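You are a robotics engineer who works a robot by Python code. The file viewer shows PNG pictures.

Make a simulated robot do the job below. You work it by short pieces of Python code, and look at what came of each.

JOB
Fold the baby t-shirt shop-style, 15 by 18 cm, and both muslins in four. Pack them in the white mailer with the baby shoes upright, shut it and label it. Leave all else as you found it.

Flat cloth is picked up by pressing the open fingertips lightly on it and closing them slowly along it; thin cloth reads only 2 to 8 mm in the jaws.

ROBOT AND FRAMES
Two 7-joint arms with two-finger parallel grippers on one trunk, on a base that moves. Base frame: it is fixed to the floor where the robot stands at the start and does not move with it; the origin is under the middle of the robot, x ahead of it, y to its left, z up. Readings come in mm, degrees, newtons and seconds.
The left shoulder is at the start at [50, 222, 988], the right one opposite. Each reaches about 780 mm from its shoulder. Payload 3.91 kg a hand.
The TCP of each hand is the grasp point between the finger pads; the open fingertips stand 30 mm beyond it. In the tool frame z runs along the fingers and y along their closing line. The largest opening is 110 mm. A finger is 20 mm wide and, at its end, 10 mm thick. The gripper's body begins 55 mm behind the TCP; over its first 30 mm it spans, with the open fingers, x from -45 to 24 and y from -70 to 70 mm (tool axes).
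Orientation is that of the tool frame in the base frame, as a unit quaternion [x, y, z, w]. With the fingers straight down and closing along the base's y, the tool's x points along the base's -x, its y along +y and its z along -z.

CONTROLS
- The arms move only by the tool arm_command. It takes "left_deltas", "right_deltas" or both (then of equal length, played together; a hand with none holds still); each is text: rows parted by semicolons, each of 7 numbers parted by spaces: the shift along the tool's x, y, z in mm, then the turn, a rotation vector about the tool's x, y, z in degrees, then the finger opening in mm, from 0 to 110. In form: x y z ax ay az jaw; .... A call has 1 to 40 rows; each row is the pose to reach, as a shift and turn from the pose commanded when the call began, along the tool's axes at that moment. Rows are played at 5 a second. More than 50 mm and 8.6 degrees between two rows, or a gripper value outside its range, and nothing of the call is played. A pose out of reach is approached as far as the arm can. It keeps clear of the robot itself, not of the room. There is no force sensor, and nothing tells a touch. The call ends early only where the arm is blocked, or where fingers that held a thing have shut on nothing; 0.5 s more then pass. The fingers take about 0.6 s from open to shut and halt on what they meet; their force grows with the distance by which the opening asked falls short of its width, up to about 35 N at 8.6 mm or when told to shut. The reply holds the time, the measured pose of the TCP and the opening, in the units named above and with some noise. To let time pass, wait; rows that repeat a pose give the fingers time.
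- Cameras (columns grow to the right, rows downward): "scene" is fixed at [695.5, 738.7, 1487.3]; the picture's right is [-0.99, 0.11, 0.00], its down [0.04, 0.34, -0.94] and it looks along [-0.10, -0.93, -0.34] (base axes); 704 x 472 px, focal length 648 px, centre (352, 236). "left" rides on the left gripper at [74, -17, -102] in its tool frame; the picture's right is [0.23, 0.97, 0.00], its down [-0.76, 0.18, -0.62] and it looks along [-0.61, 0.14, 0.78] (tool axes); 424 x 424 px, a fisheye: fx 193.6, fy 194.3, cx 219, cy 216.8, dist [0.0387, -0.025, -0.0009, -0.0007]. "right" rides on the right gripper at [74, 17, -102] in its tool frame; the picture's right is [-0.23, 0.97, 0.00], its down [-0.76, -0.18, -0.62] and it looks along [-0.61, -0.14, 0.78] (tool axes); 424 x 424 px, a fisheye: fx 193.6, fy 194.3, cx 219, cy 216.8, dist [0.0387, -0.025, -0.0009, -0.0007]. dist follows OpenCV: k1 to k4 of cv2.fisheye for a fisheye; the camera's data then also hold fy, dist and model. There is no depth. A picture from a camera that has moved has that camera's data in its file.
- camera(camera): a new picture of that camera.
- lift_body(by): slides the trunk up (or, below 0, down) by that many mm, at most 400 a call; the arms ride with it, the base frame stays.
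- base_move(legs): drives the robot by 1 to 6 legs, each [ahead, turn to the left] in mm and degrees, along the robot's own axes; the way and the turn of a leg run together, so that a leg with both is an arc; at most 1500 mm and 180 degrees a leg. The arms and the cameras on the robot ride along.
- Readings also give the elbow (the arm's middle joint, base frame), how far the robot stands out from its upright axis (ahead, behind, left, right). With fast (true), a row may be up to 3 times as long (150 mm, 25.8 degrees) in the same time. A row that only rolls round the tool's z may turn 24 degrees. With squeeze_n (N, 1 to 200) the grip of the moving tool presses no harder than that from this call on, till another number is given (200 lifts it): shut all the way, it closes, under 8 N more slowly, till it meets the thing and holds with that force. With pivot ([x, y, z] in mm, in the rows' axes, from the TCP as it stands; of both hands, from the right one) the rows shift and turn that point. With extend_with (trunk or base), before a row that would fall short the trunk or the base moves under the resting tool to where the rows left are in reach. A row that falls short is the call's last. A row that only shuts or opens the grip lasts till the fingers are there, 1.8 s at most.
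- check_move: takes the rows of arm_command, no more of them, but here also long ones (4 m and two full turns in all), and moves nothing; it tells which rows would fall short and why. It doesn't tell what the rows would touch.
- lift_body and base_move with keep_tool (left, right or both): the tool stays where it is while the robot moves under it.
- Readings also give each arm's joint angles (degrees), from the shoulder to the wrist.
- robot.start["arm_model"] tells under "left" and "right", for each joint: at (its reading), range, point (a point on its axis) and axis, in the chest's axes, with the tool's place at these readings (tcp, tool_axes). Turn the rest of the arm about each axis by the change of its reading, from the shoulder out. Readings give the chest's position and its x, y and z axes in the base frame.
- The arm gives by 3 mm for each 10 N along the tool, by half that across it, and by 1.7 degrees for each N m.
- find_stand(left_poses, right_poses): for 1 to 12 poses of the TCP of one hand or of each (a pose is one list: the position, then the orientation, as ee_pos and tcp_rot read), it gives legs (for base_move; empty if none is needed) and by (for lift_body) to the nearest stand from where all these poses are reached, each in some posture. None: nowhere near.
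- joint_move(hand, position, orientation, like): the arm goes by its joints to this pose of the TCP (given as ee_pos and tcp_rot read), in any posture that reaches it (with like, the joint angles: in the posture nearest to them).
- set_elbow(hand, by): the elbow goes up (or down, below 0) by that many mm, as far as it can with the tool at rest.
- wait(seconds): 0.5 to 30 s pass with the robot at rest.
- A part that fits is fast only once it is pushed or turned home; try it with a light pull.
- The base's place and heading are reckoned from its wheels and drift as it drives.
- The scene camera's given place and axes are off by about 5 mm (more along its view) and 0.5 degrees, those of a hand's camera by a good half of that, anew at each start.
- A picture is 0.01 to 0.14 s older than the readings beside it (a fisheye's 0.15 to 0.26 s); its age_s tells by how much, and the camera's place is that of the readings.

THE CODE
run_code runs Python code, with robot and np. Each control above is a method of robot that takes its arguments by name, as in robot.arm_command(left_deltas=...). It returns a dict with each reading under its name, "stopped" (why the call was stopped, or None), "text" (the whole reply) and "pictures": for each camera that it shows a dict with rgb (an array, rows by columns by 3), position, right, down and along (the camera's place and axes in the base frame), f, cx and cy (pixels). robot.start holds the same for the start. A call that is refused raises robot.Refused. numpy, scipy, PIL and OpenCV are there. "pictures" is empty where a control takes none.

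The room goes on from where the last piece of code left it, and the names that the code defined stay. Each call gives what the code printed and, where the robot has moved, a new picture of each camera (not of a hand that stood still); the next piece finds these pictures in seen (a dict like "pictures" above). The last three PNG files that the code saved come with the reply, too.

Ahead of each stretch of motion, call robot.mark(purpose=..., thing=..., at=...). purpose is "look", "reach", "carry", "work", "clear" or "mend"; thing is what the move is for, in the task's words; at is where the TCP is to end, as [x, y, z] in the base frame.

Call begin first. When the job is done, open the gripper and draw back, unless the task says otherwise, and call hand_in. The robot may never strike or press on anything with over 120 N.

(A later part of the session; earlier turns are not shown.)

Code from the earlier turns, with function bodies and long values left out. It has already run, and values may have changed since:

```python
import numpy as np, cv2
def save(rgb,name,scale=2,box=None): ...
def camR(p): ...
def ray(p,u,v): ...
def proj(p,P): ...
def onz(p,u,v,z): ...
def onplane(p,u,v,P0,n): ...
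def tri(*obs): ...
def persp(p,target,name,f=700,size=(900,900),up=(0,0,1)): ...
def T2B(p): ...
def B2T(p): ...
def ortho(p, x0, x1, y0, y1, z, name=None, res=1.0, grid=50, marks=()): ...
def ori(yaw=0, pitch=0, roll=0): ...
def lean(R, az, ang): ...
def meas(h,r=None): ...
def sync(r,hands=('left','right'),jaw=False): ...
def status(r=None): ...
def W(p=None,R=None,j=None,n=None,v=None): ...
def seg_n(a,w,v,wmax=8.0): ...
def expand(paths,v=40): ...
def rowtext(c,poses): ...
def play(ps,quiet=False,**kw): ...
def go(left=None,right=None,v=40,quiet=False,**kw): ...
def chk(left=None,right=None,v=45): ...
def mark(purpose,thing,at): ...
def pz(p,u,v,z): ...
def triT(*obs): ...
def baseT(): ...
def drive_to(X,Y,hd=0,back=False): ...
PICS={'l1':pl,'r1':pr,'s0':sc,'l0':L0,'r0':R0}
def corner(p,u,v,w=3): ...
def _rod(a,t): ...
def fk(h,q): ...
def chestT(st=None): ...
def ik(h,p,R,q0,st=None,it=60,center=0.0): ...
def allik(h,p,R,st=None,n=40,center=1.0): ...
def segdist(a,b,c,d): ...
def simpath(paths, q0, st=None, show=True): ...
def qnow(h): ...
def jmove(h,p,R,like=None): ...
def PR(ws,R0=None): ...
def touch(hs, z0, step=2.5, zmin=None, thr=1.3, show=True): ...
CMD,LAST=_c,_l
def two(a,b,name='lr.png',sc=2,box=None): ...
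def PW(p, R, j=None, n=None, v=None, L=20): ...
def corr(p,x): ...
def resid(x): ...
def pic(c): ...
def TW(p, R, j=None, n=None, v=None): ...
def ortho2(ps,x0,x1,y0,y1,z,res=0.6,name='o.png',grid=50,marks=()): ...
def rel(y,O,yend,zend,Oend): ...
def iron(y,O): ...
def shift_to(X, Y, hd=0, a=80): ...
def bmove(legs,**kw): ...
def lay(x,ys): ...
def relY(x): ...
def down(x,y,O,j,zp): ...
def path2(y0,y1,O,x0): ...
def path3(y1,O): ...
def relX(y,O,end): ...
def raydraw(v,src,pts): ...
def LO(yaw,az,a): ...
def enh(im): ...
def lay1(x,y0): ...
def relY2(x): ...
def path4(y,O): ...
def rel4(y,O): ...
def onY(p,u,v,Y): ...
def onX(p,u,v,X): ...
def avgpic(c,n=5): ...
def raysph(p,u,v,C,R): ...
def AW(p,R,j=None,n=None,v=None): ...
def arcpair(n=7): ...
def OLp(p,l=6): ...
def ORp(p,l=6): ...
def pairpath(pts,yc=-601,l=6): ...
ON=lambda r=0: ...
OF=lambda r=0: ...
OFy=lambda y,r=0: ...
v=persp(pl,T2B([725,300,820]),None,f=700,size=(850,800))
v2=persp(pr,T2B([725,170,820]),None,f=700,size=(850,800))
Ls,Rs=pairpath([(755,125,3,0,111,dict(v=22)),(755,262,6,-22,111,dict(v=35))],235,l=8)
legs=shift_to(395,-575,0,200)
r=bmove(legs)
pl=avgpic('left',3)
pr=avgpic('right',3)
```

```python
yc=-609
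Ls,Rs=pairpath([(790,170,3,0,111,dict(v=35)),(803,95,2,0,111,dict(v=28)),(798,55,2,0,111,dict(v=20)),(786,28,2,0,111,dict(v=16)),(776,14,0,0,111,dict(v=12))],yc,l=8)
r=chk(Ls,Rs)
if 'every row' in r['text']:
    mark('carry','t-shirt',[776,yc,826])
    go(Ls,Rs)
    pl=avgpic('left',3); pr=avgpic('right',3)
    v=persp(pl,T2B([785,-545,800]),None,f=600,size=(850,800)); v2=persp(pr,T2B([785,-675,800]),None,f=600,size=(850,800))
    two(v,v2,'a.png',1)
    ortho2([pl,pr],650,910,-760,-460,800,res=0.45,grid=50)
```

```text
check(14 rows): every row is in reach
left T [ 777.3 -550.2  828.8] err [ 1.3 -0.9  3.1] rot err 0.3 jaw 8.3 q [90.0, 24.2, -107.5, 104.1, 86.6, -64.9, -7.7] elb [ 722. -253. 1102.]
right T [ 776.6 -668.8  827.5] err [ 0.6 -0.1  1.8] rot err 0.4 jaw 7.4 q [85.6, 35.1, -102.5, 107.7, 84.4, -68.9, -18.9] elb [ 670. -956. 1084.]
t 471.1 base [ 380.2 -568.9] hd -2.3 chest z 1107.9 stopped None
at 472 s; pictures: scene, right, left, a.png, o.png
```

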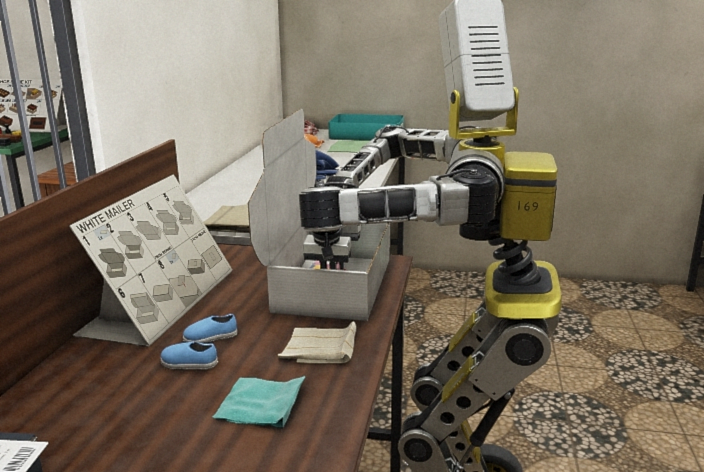

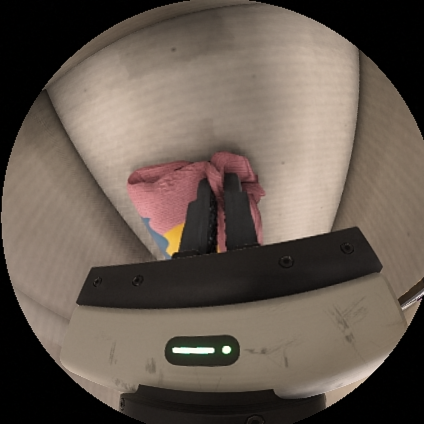

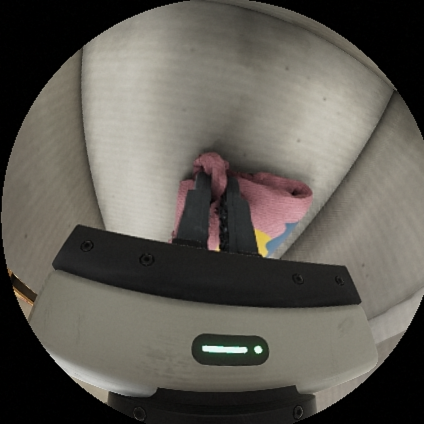

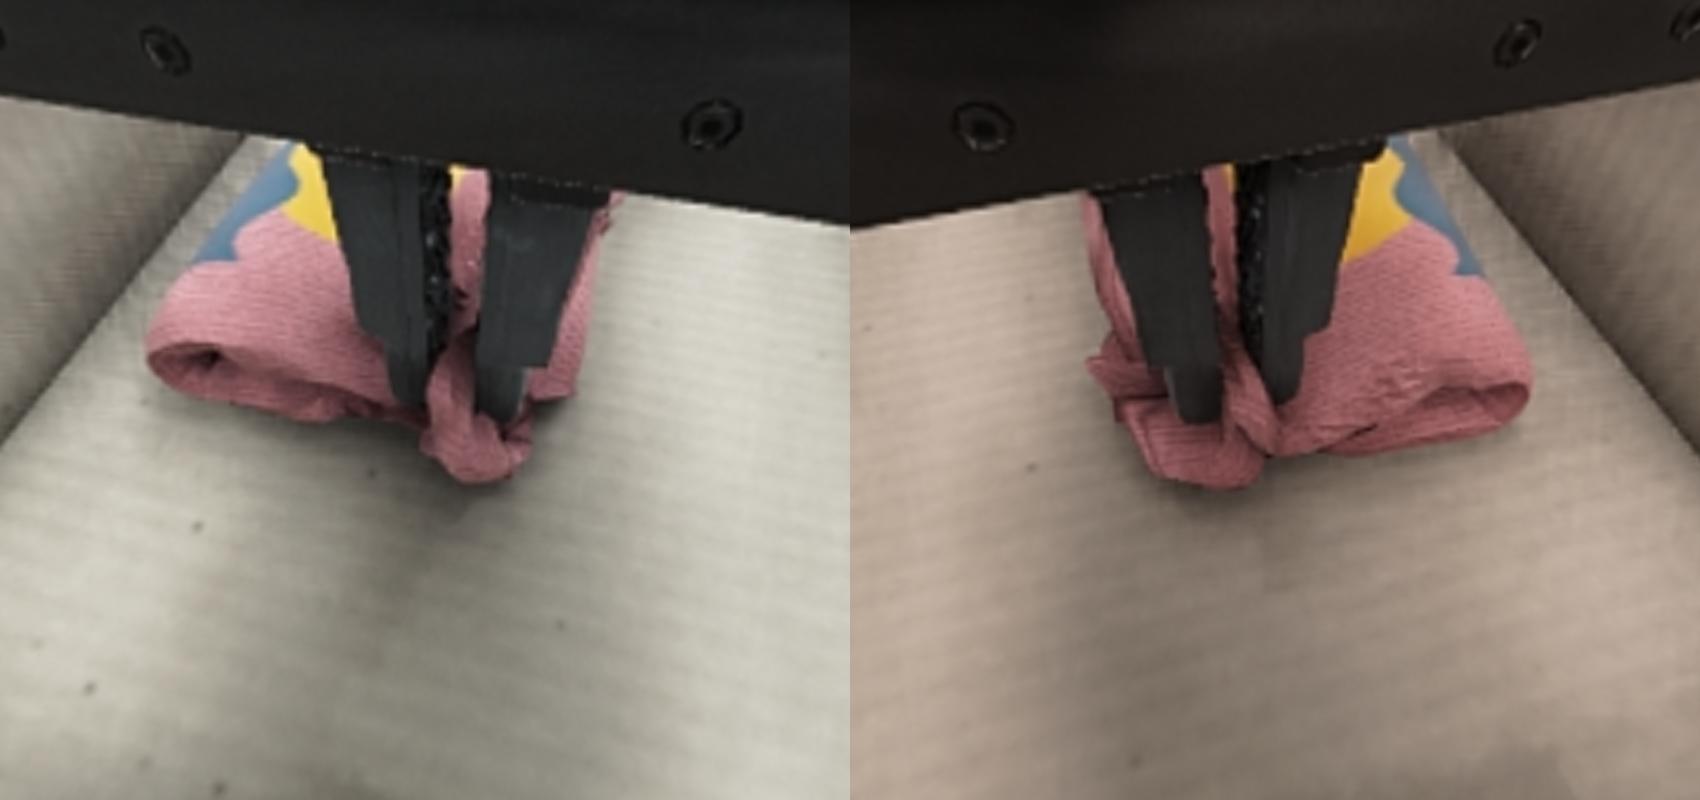

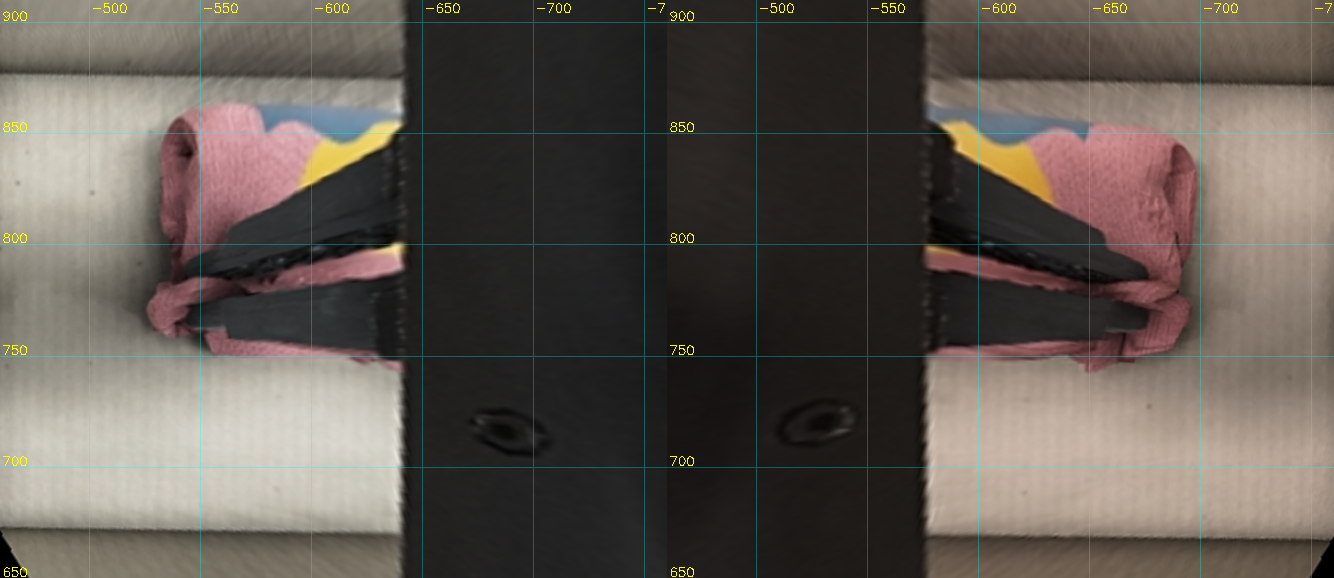

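```python
Ls,Rs=pairpath([(776,11,0,0,111,dict(j=8,n=1)),(750,9,0,0,111,dict(j=62,n=7)),(750,50,0,0,113,dict(j=62,v=20)),(765,190,0,0,170,dict(j=90))],yc,l=8)
r=chk(Ls,Rs)
if 'every row' in r['text']:
    mark('clear','t-shirt',[765,yc,1000])
    go(Ls,Rs)
    pl=avgpic('left',3); pr=avgpic('right',3); PICS['l33']=pl;PICS['r33']=pr
    ortho2([pl,pr],650,910,-760,-460,803,res=0.38,grid=50)
```

```text
check(15 rows): every row is in reach
left T [ 765.2 -519.4 1001.4] err [ 0.2  0.5 -0.3] rot err 0.3 jaw 89.8 q [107.9, 32.6, -94.7, 110.8, 107.1, -81.4, -10.5] elb [ 693. -213. 1187.]
right T [ 765.6 -697.8 1000.9] err [ 0.6  0.4 -0.8] rot err 0.3 jaw 90.2 q [103.1, 42.1, -89.8, 112.6, 105.2, -87.2, -21.1] elb [ 644. -985. 1162.]
t 476.1 base [ 380.2 -568.8] hd -2.3 chest z 1108.5 stopped None
at 476 s; pictures: scene, right, left, o.png
```

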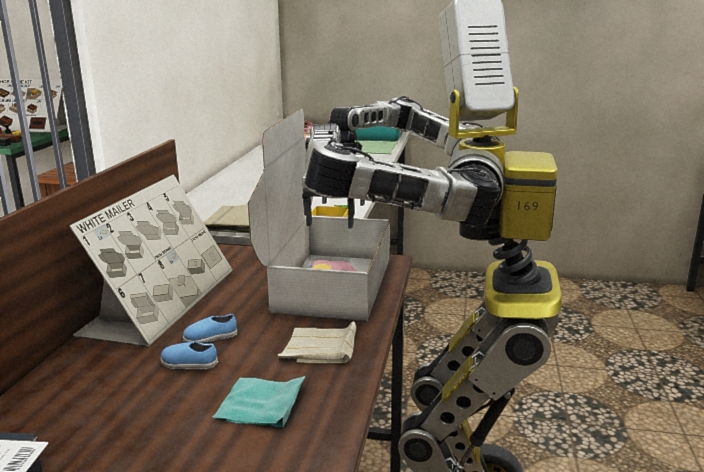

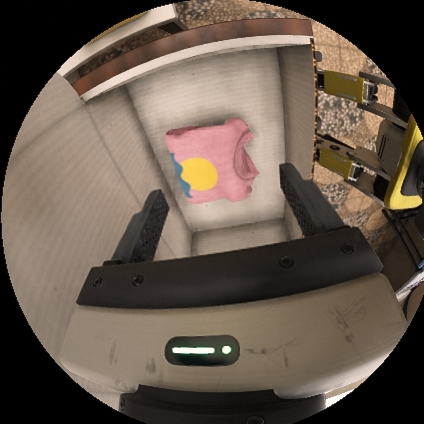

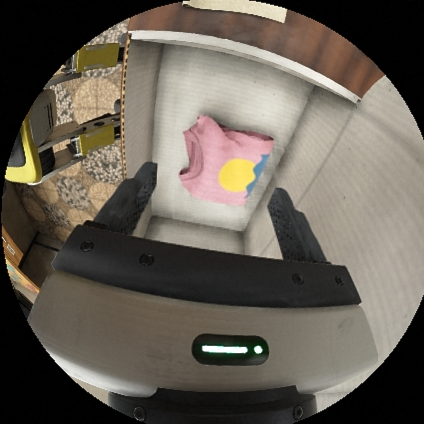

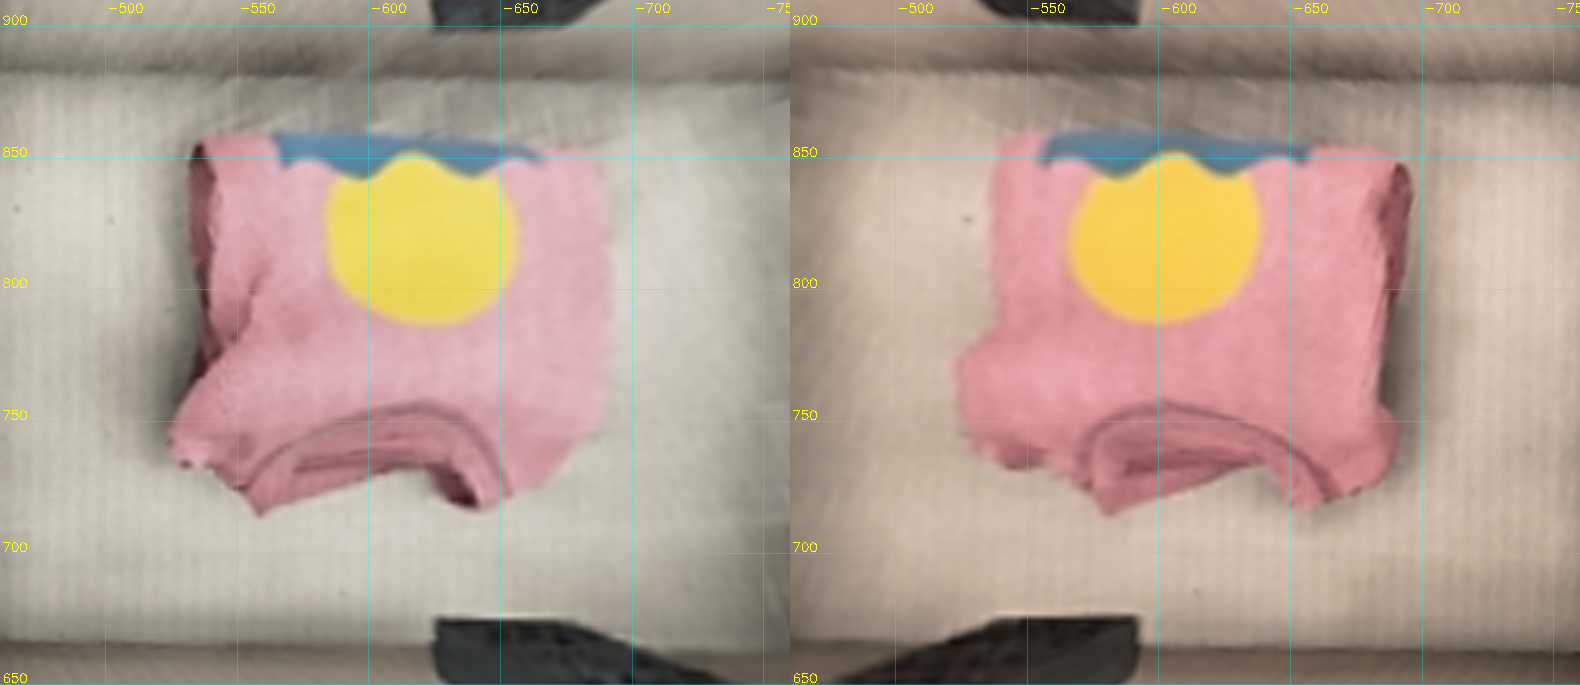

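```python
yc=-609
Ls,Rs=pairpath([(770,55,0,0,104,dict(j=50)),(770,18,0,0,104,dict(v=18)),(770,8,0,0,104,dict(n=2)),(751,8,0,0,104,dict(j=88,n=7)),(751,8,0,0,104,dict(n=2)),(751,50,0,0,106,dict(v=20)),(765,190,0,0,170,dict(j=90))],yc,l=9)
r=chk(Ls,Rs)
if 'every row' in r['text']:
    mark('work','t-shirt',[751,yc,820])
    go(Ls,Rs)
    pl=avgpic('left',3); pr=avgpic('right',3); PICS['l34']=pl;PICS['r34']=pr
    ortho2([pl,pr],650,910,-760,-460,803,res=0.38,grid=50)
```

```text
check(25 rows): every row is in reach
left T [ 765.1 -519.5 1001.3] err [ 0.1 -0.2 -0.3] rot err 0.2 jaw 90.6 q [108.5, 33.0, -95.4, 111.0, 107.7, -80.3, -11.0] elb [ 691. -211. 1189.]
right T [ 765.  -698.9 1001.2] err [ 0.  -0.2 -0.4] rot err 0.3 jaw 90.7 q [103.6, 42.9, -90.2, 112.9, 105.9, -86.2, -21.7] elb [ 641. -988. 1162.]
t 482.0 base [ 380.2 -568.8] hd -2.3 chest z 1108.0 stopped None
at 482 s; pictures: scene, o.png
```

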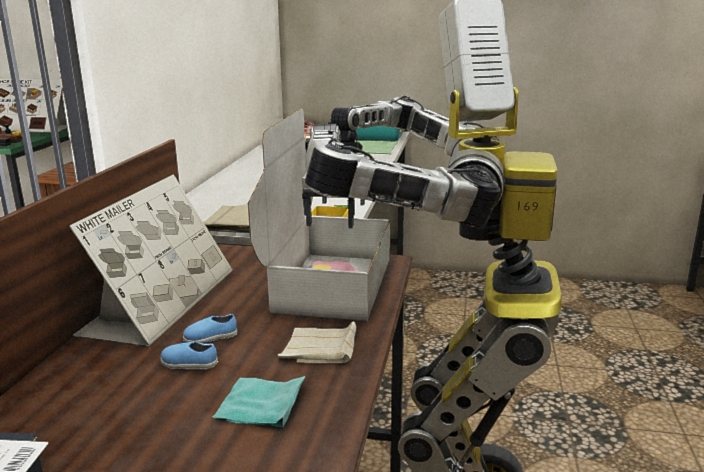

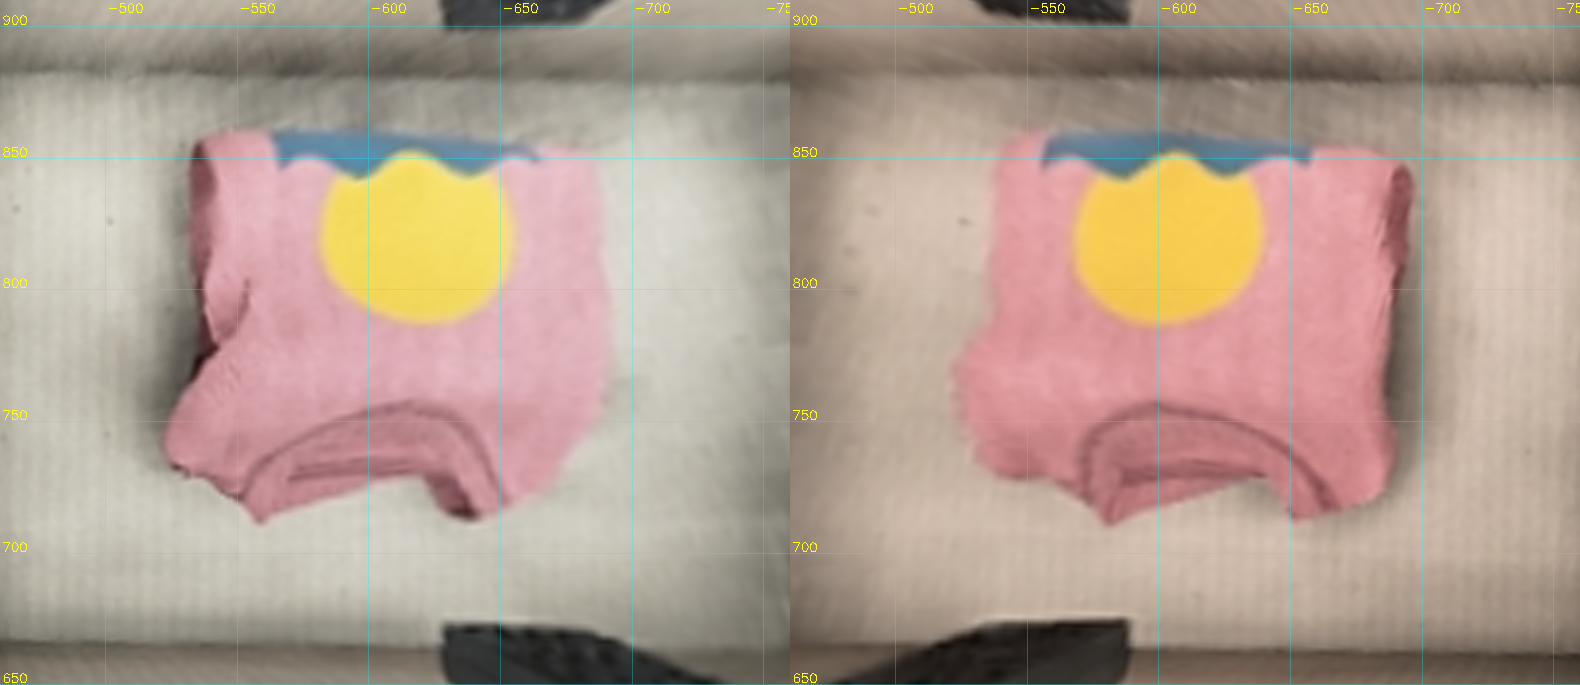

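```python
Ls,Rs=pairpath([(772,55,5,0,108,dict(j=56)),(772,18,5,0,108,dict(v=18)),(772,5,5,0,108,dict(n=3)),(772,5,5,0,108,dict(n=1)),(753,5,3.5,0,108,dict(j=94,n=8))],yc,l=9)
r=chk(Ls,Rs)
if 'every row' in r['text']:
    mark('work','t-shirt',[753,yc,817])
    go(Ls,Rs)
    pl=avgpic('left',3); pr=avgpic('right',3)
    v=persp(pl,T2B([770,-545,795]),None,f=560,size=(850,800)); v2=persp(pr,T2B([770,-675,795]),None,f=560,size=(850,800))
    two(v,v2,'a.png',1)
    ortho2([pl,pr],650,910,-760,-460,795,res=0.45,grid=50)
```

```text
check(19 rows): every row is in reach
left T [ 753.8 -551.   820.2] err [ 2.6 -0.7  3.6] rot err 0.1 jaw 93.8 q [90.3, 24.8, -109.9, 111.1, 79.1, -62.6, 0.8] elb [ 721. -250. 1101.]
right T [ 753.8 -667.7  819.8] err [ 2.6 -0.   3.2] rot err 0.4 jaw 93.8 q [84.6, 37.6, -103.9, 115.4, 76.6, -66.7, -12.0] elb [ 663. -967. 1078.]
t 486.3 base [ 380.2 -568.8] hd -2.3 chest z 1106.4 stopped None
at 487 s; pictures: scene, right, left, a.png, o.png
```

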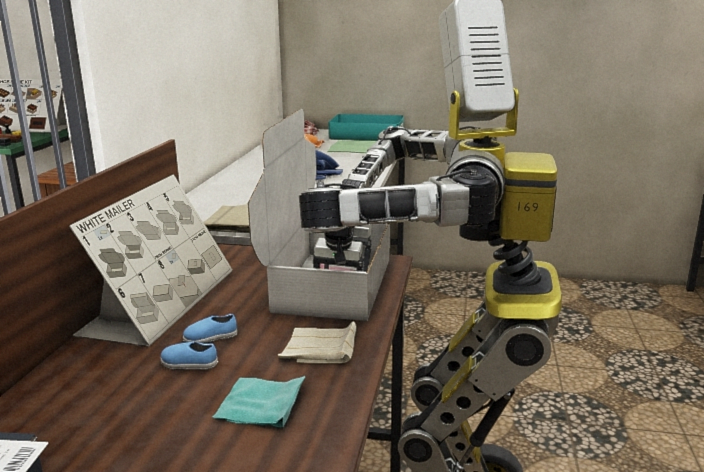

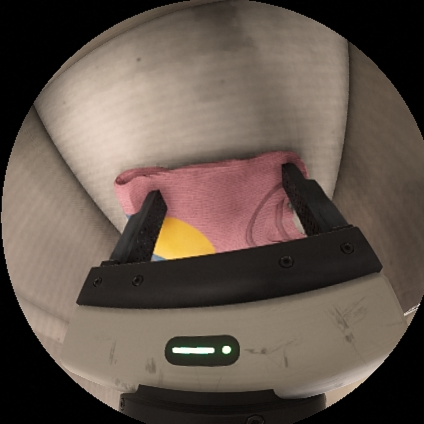

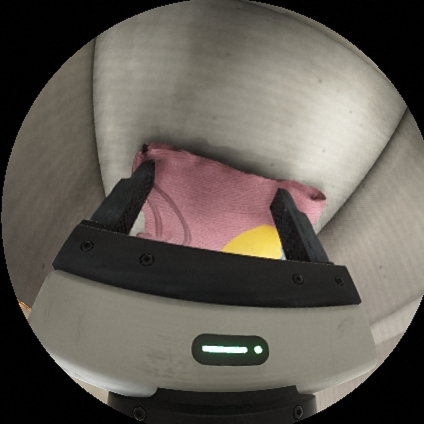

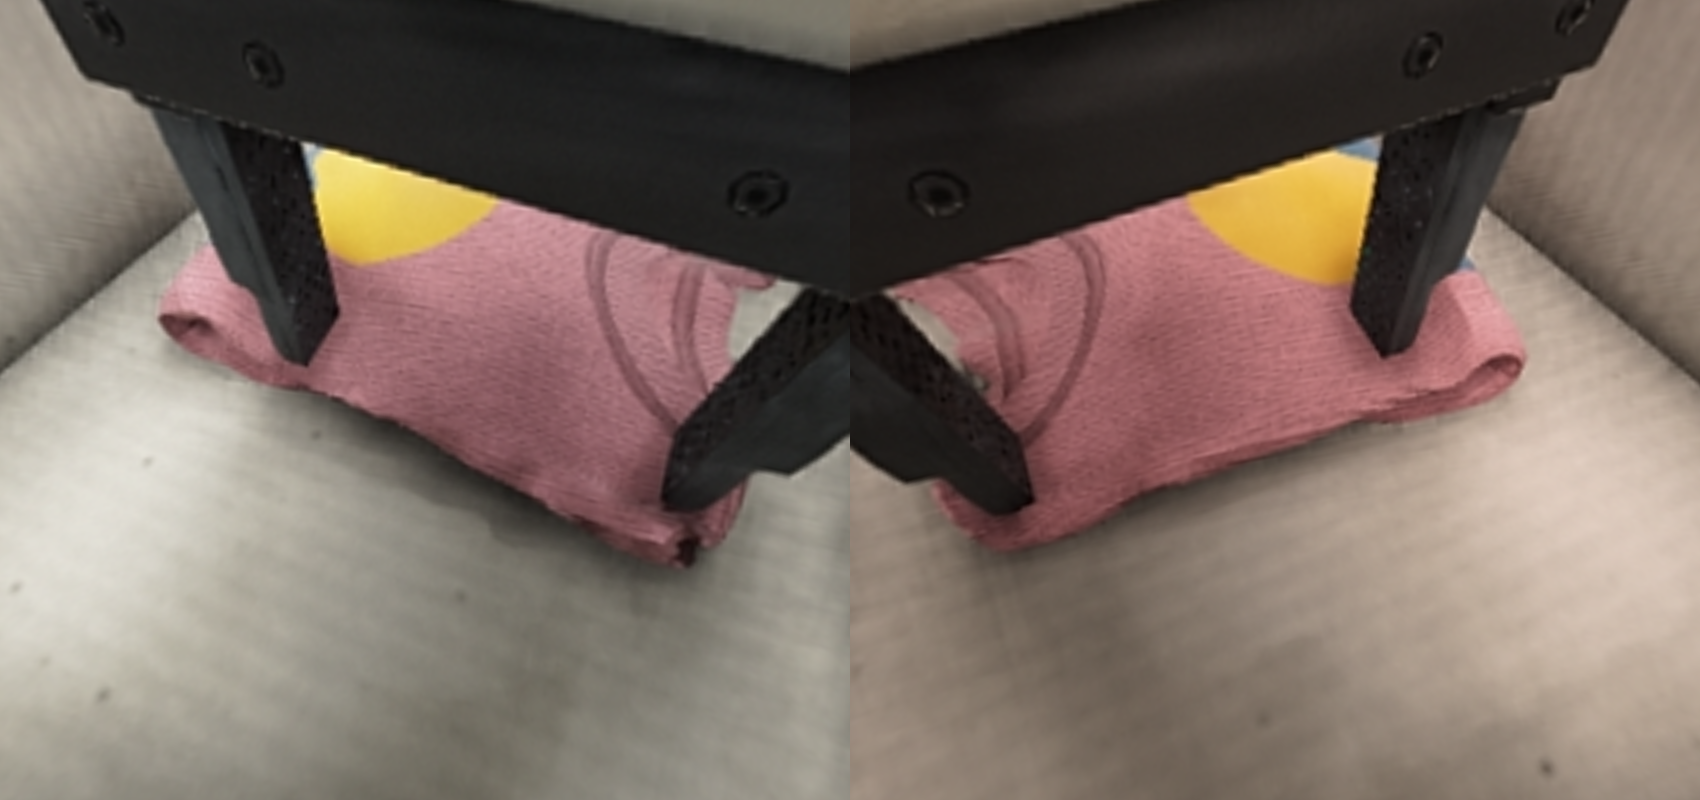

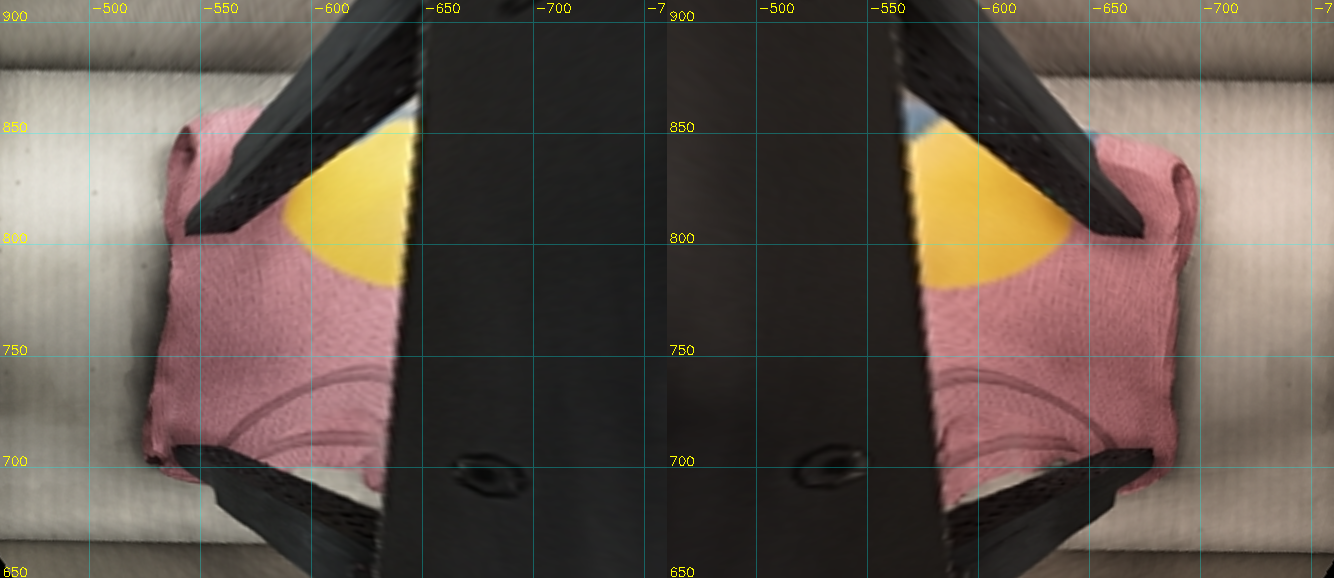

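```python
r=robot.wait(seconds=3); LAST['r']=r
Ls,Rs=pairpath([(753,22,3,0,108,dict(n=4)),(753,55,2,0,110,dict(v=20)),(765,190,0,0,170,dict(j=90))],yc,l=9)
mark('clear','t-shirt',[765,yc,1000])
go(Ls,Rs)
pl=avgpic('left',3); pr=avgpic('right',3); PICS['l35']=pl;PICS['r35']=pr
ortho2([pl,pr],650,910,-760,-460,803,res=0.38,grid=50)
```

```text
left T [ 765.7 -519.4 1001.1] err [ 0.7 -0.1 -0.5] rot err 0.3 jaw 91.5 q [108.2, 33.2, -95.3, 110.8, 107.9, -80.1, -11.3] elb [ 691. -210. 1188.]
right T [ 765.9 -699.1 1001.7] err [ 0.9 -0.4  0.1] rot err 0.1 jaw 91.4 q [103.6, 42.9, -90.2, 112.6, 106.0, -86.2, -21.8] elb [ 641. -988. 1162.]
t 494.6 base [ 380.2 -568.8] hd -2.3 chest z 1108.0 stopped None
at 495 s; pictures: scene, right, left, o.png
```

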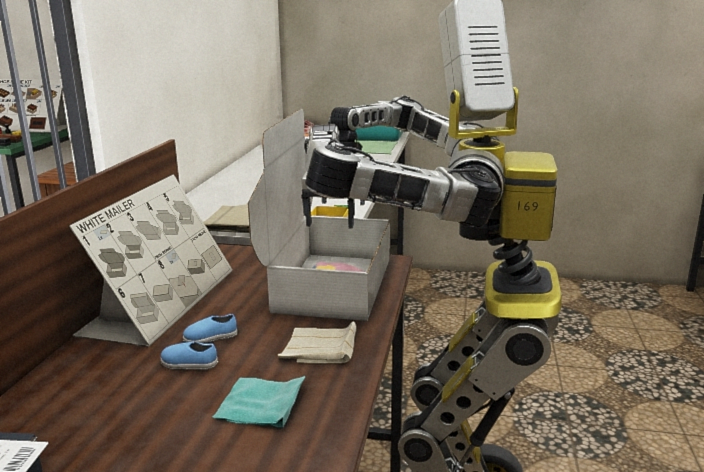

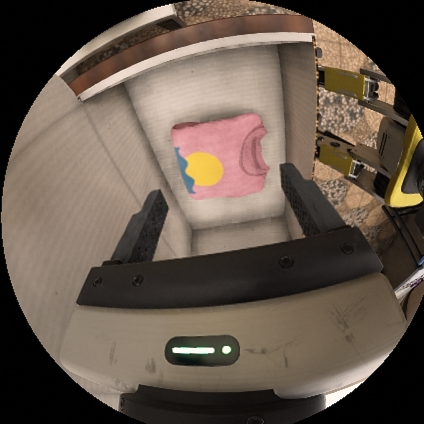

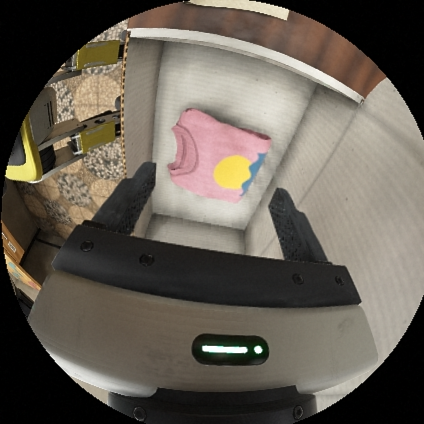

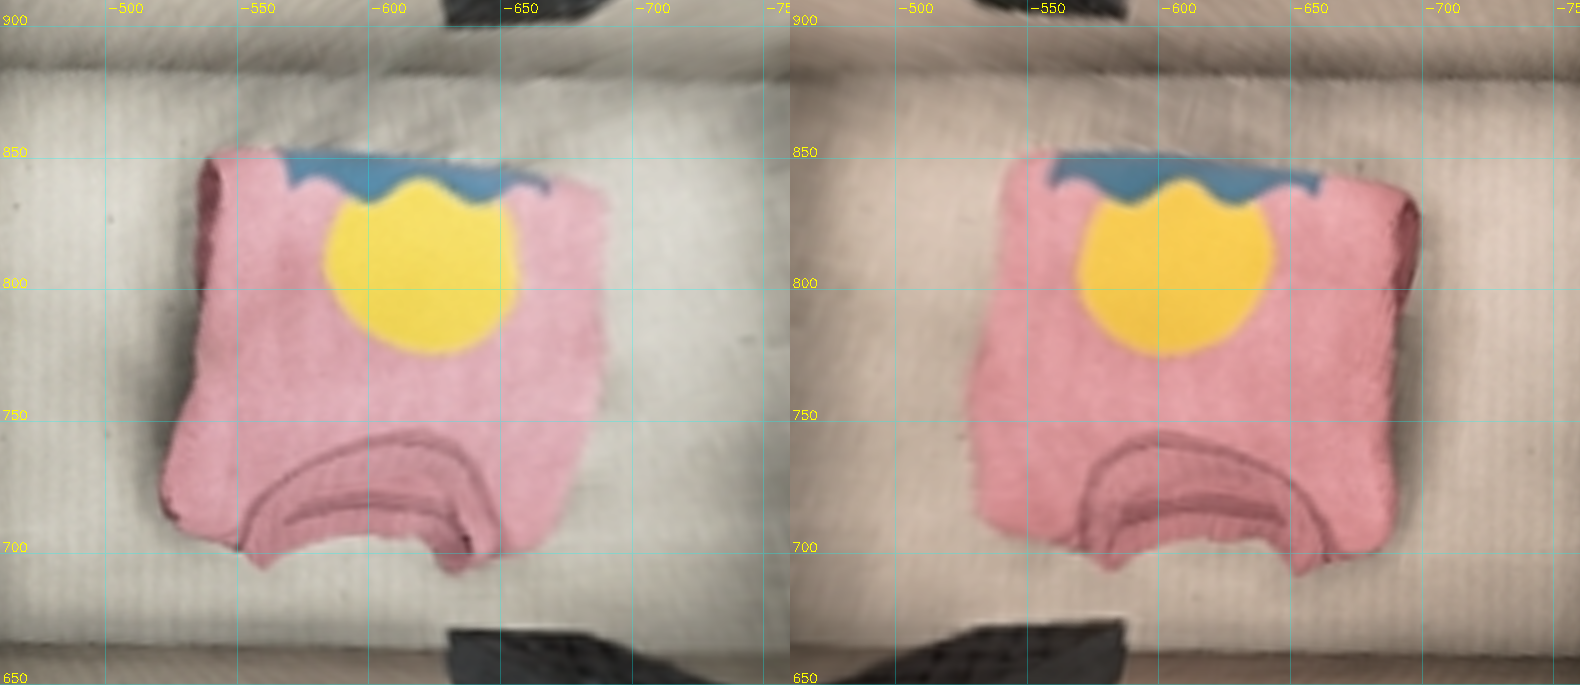

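```python
def nearfinger(xn,zn,p,j):
    # tip centre for a given place of the near finger's tip
    d=j/2+5
    return xn+d*np.cos(np.radians(p)), zn+d*np.sin(np.radians(p))
pts=[]
for xn,zn,kw in ((744,50,dict(j=94)),(744,15,dict(v=14)),(712,13,dict(v=7))):
    x,z=nearfinger(xn,zn,15,94); pts.append((x,z,15,0,108,kw))
Ls,Rs=pairpath(pts,yc,l=9)
r=chk(Ls,Rs)
if 'every row' in r['text']:
    mark('work','t-shirt',[755,yc,836])
    go(Ls,Rs)
    pl=avgpic('left',3); pr=avgpic('right',3)
    v=persp(pl,T2B([750,-545,795]),None,f=560,size=(850,800)); v2=persp(pr,T2B([750,-675,795]),None,f=560,size=(850,800))
    two(v,v2,'a.png',1)
    ortho2([pl,pr],640,910,-760,-460,795,res=0.45,grid=50)
```

```text
check(11 rows): every row is in reach
left T [ 754.8 -550.4  837.3] err [ 0.2 -0.1  0.2] rot err 0.3 jaw 94.6 q [93.5, 24.6, -112.0, 118.9, 65.3, -64.4, 12.7] elb [ 721. -251. 1117.]
right T [ 755.1 -667.7  837.2] err [ 0.6 -0.   0.1] rot err 0.2 jaw 94.4 q [85.8, 39.4, -104.7, 123.6, 62.4, -67.4, -2.7] elb [ 658. -974. 1085.]
t 498.1 base [ 380.2 -568.8] hd -2.3 chest z 1108.0 stopped None
at 498 s; pictures: scene, right, left, a.png, o.png
```

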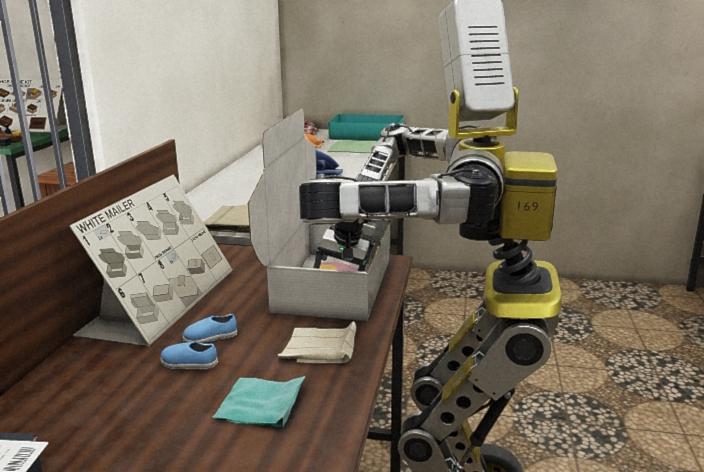

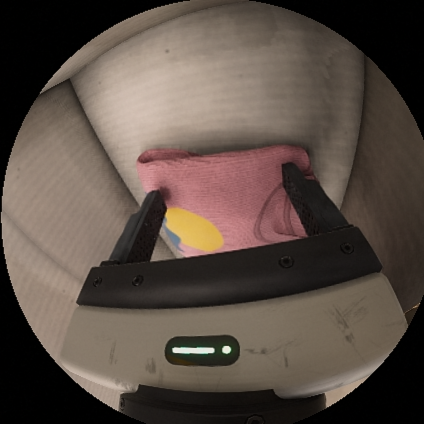

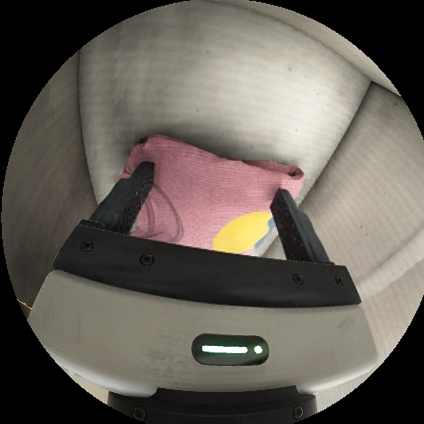

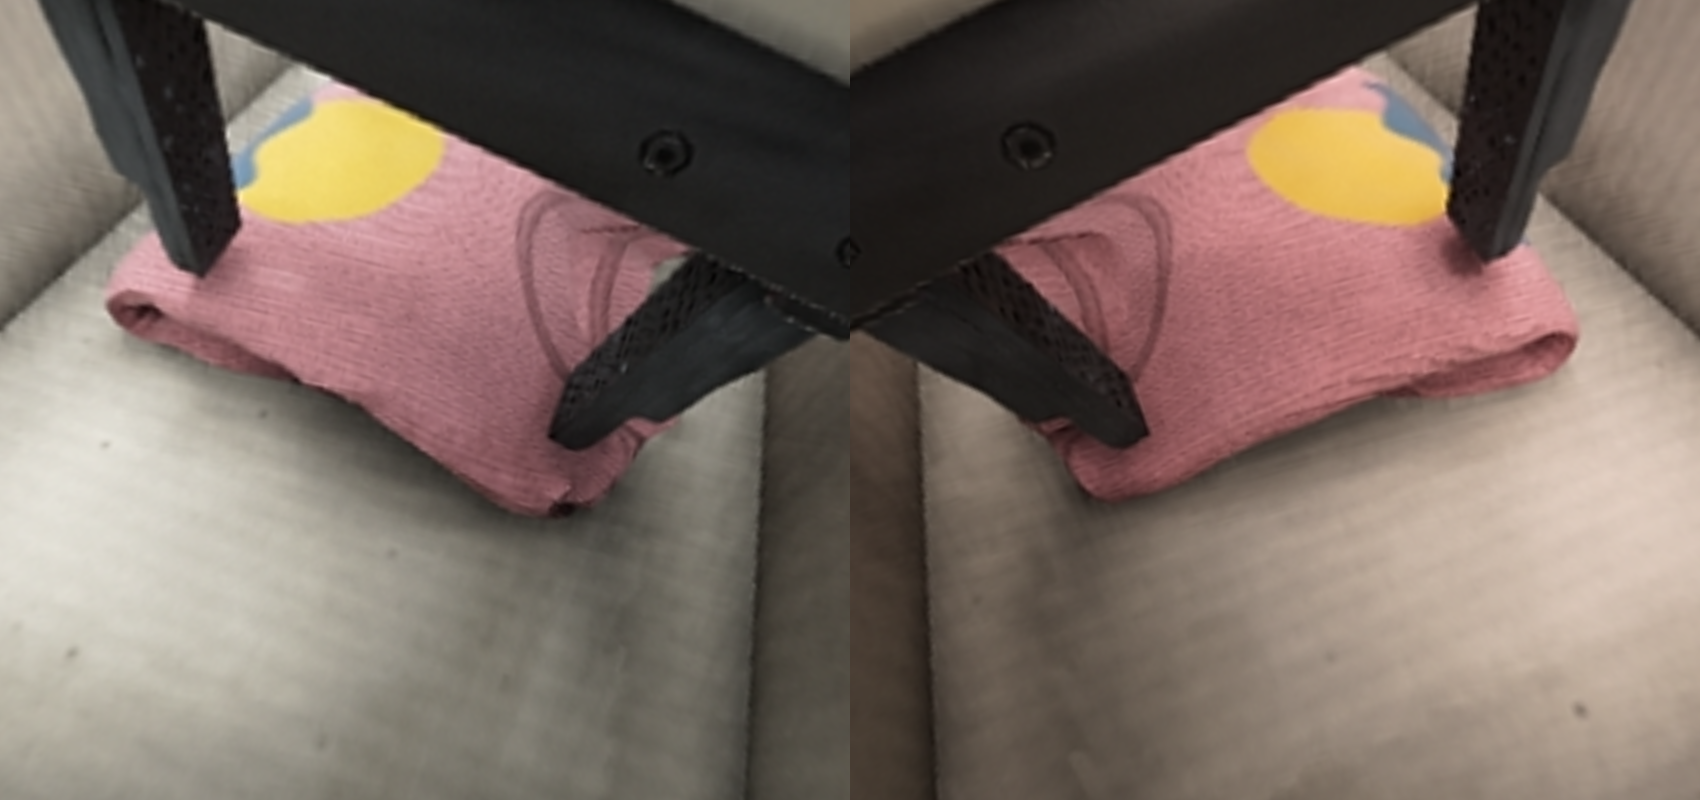

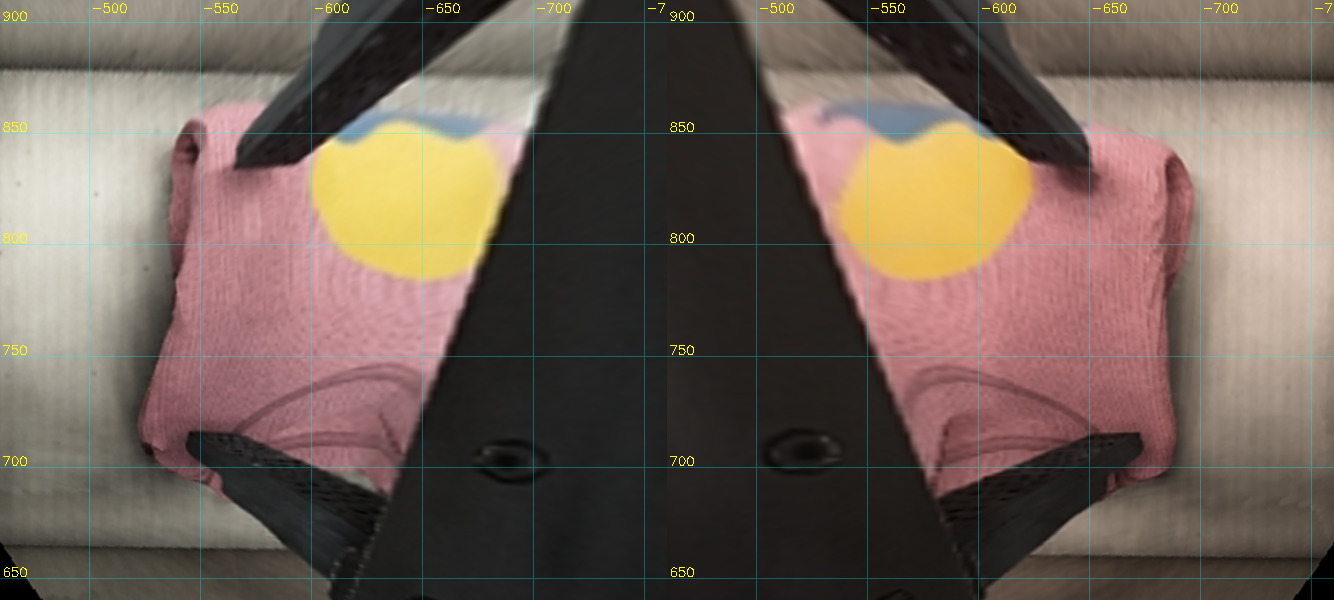

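```python
pts=[(768,42,8,0,108,dict(j=94)),(776,20,3,0,108,dict(n=1)),(776,6,3,0,108,dict(n=2)),(806,6,3,0,108,dict(v=10)),(806,22,3,0,108,dict(n=2)),(795,60,0,0,110,dict(j=70)),(766,70,0,0,112,dict(j=38,n=2))]
Ls,Rs=pairpath(pts,yc,l=9)
r=chk(Ls,Rs)
if 'every row' in r['text']:
    mark('work','t-shirt',[806,yc,818])
    go(Ls,Rs)
    pl=avgpic('left',3); pr=avgpic('right',3)
    ortho2([pl,pr],640,910,-760,-460,803,res=0.4,grid=50)
```

```text
check(12 rows): every row is in reach
left T [ 766.4 -547.7  881.7] err [0.4 0.6 0.1] rot err 0.1 jaw 37.6 q [97.0, 26.5, -105.1, 109.3, 93.3, -67.8, -6.7] elb [ 716. -242. 1135.]
right T [ 766.4 -670.1  881.8] err [ 0.4 -0.4  0.2] rot err 0.3 jaw 38.2 q [92.1, 37.7, -99.7, 113.0, 90.6, -72.9, -17.3] elb [ 664. -966. 1112.]
t 501.0 base [ 380.2 -568.8] hd -2.3 chest z 1106.7 stopped None
at 501 s; pictures: scene, right, left, o.png
```

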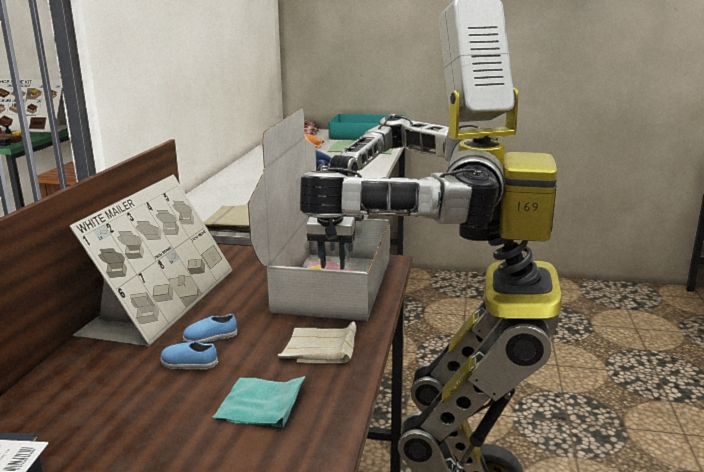

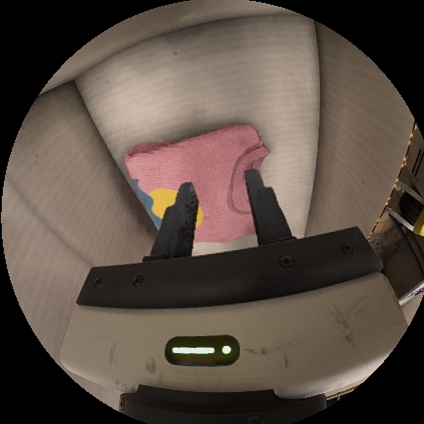

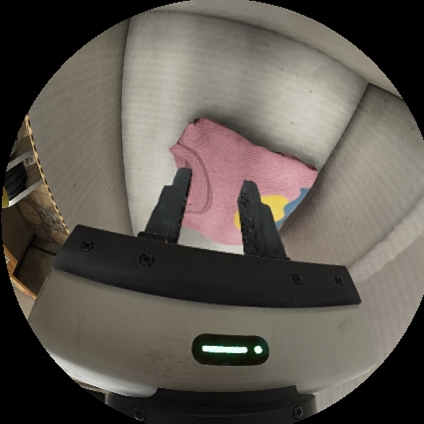

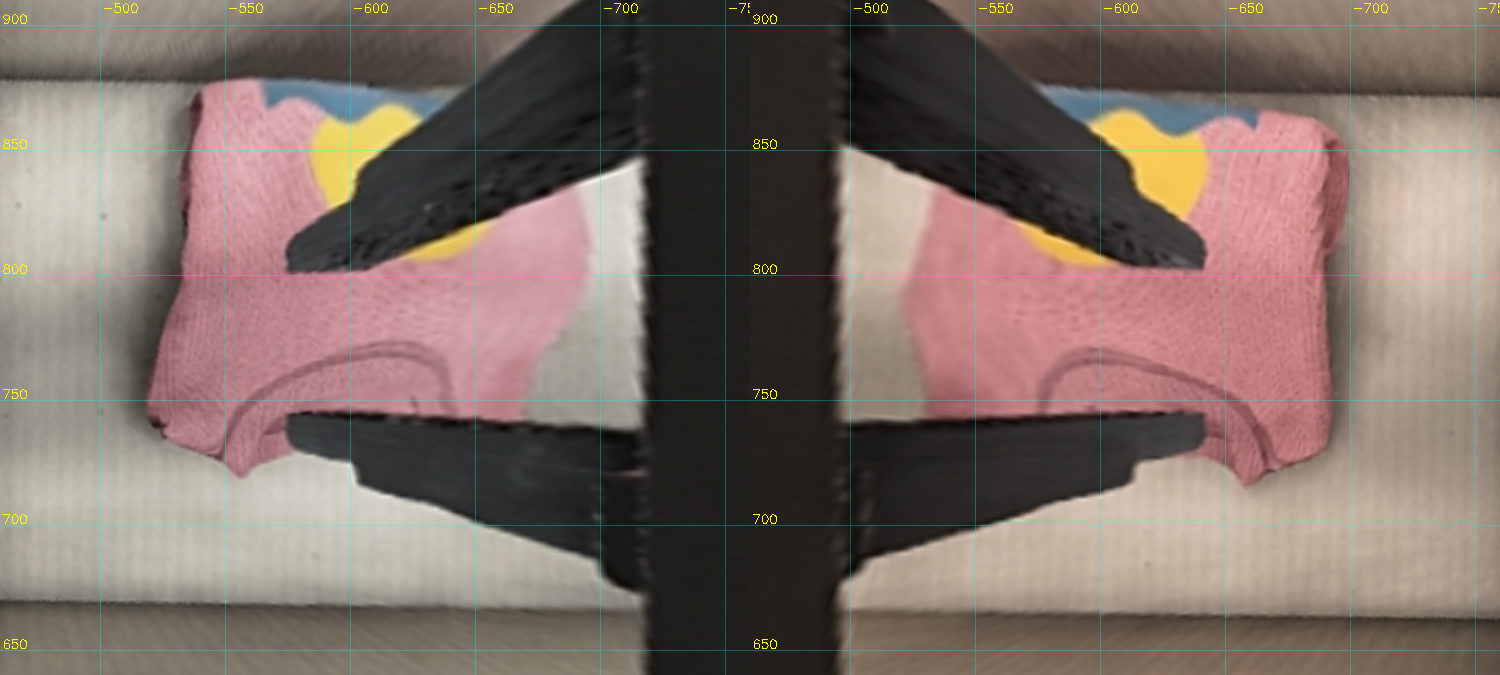

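```python
pts=[(763,30,10,0,112,dict(j=37)),(763,13,10,0,112,dict(n=3)),(763,13,10,0,112,dict(n=1)),(763,12,10,0,112,dict(j=0,n=7)),(763,12,10,0,112,dict(n=1)),(762,36,4,0,111,dict(v=12))]
Ls,Rs=pairpath(pts,yc,l=9)
r=chk(Ls,Rs)
if 'every row' in r['text']:
    mark('work','t-shirt',[763,yc,824])
    go(Ls,Rs)
    pl=avgpic('left',3); pr=avgpic('right',3)
    v=persp(pl,T2B([780,-545,800]),None,f=620,size=(850,800)); v2=persp(pr,T2B([780,-675,800]),None,f=620,size=(850,800))
    two(v,v2,'a.png',1)
    ortho2([pl,pr],640,910,-760,-460,800,res=0.45,grid=50)
```

```text
check(17 rows): every row is in reach
left T [ 760.2 -548.4  847.7] err [0.3 0.4 0.1] rot err 0.3 jaw 6.6 q [94.6, 25.5, -109.7, 112.0, 83.2, -63.2, -0.6] elb [ 719. -246. 1125.]
right T [ 760.5 -669.   848. ] err [0.6 0.1 0.4] rot err 0.3 jaw 0.0 q [88.5, 37.7, -103.1, 115.6, 80.8, -68.5, -12.9] elb [ 664. -967. 1098.]
t 511.3 base [ 380.2 -568.8] hd -2.3 chest z 1109.2 stopped None
at 511 s; pictures: scene, right, left, a.png, o.png
```

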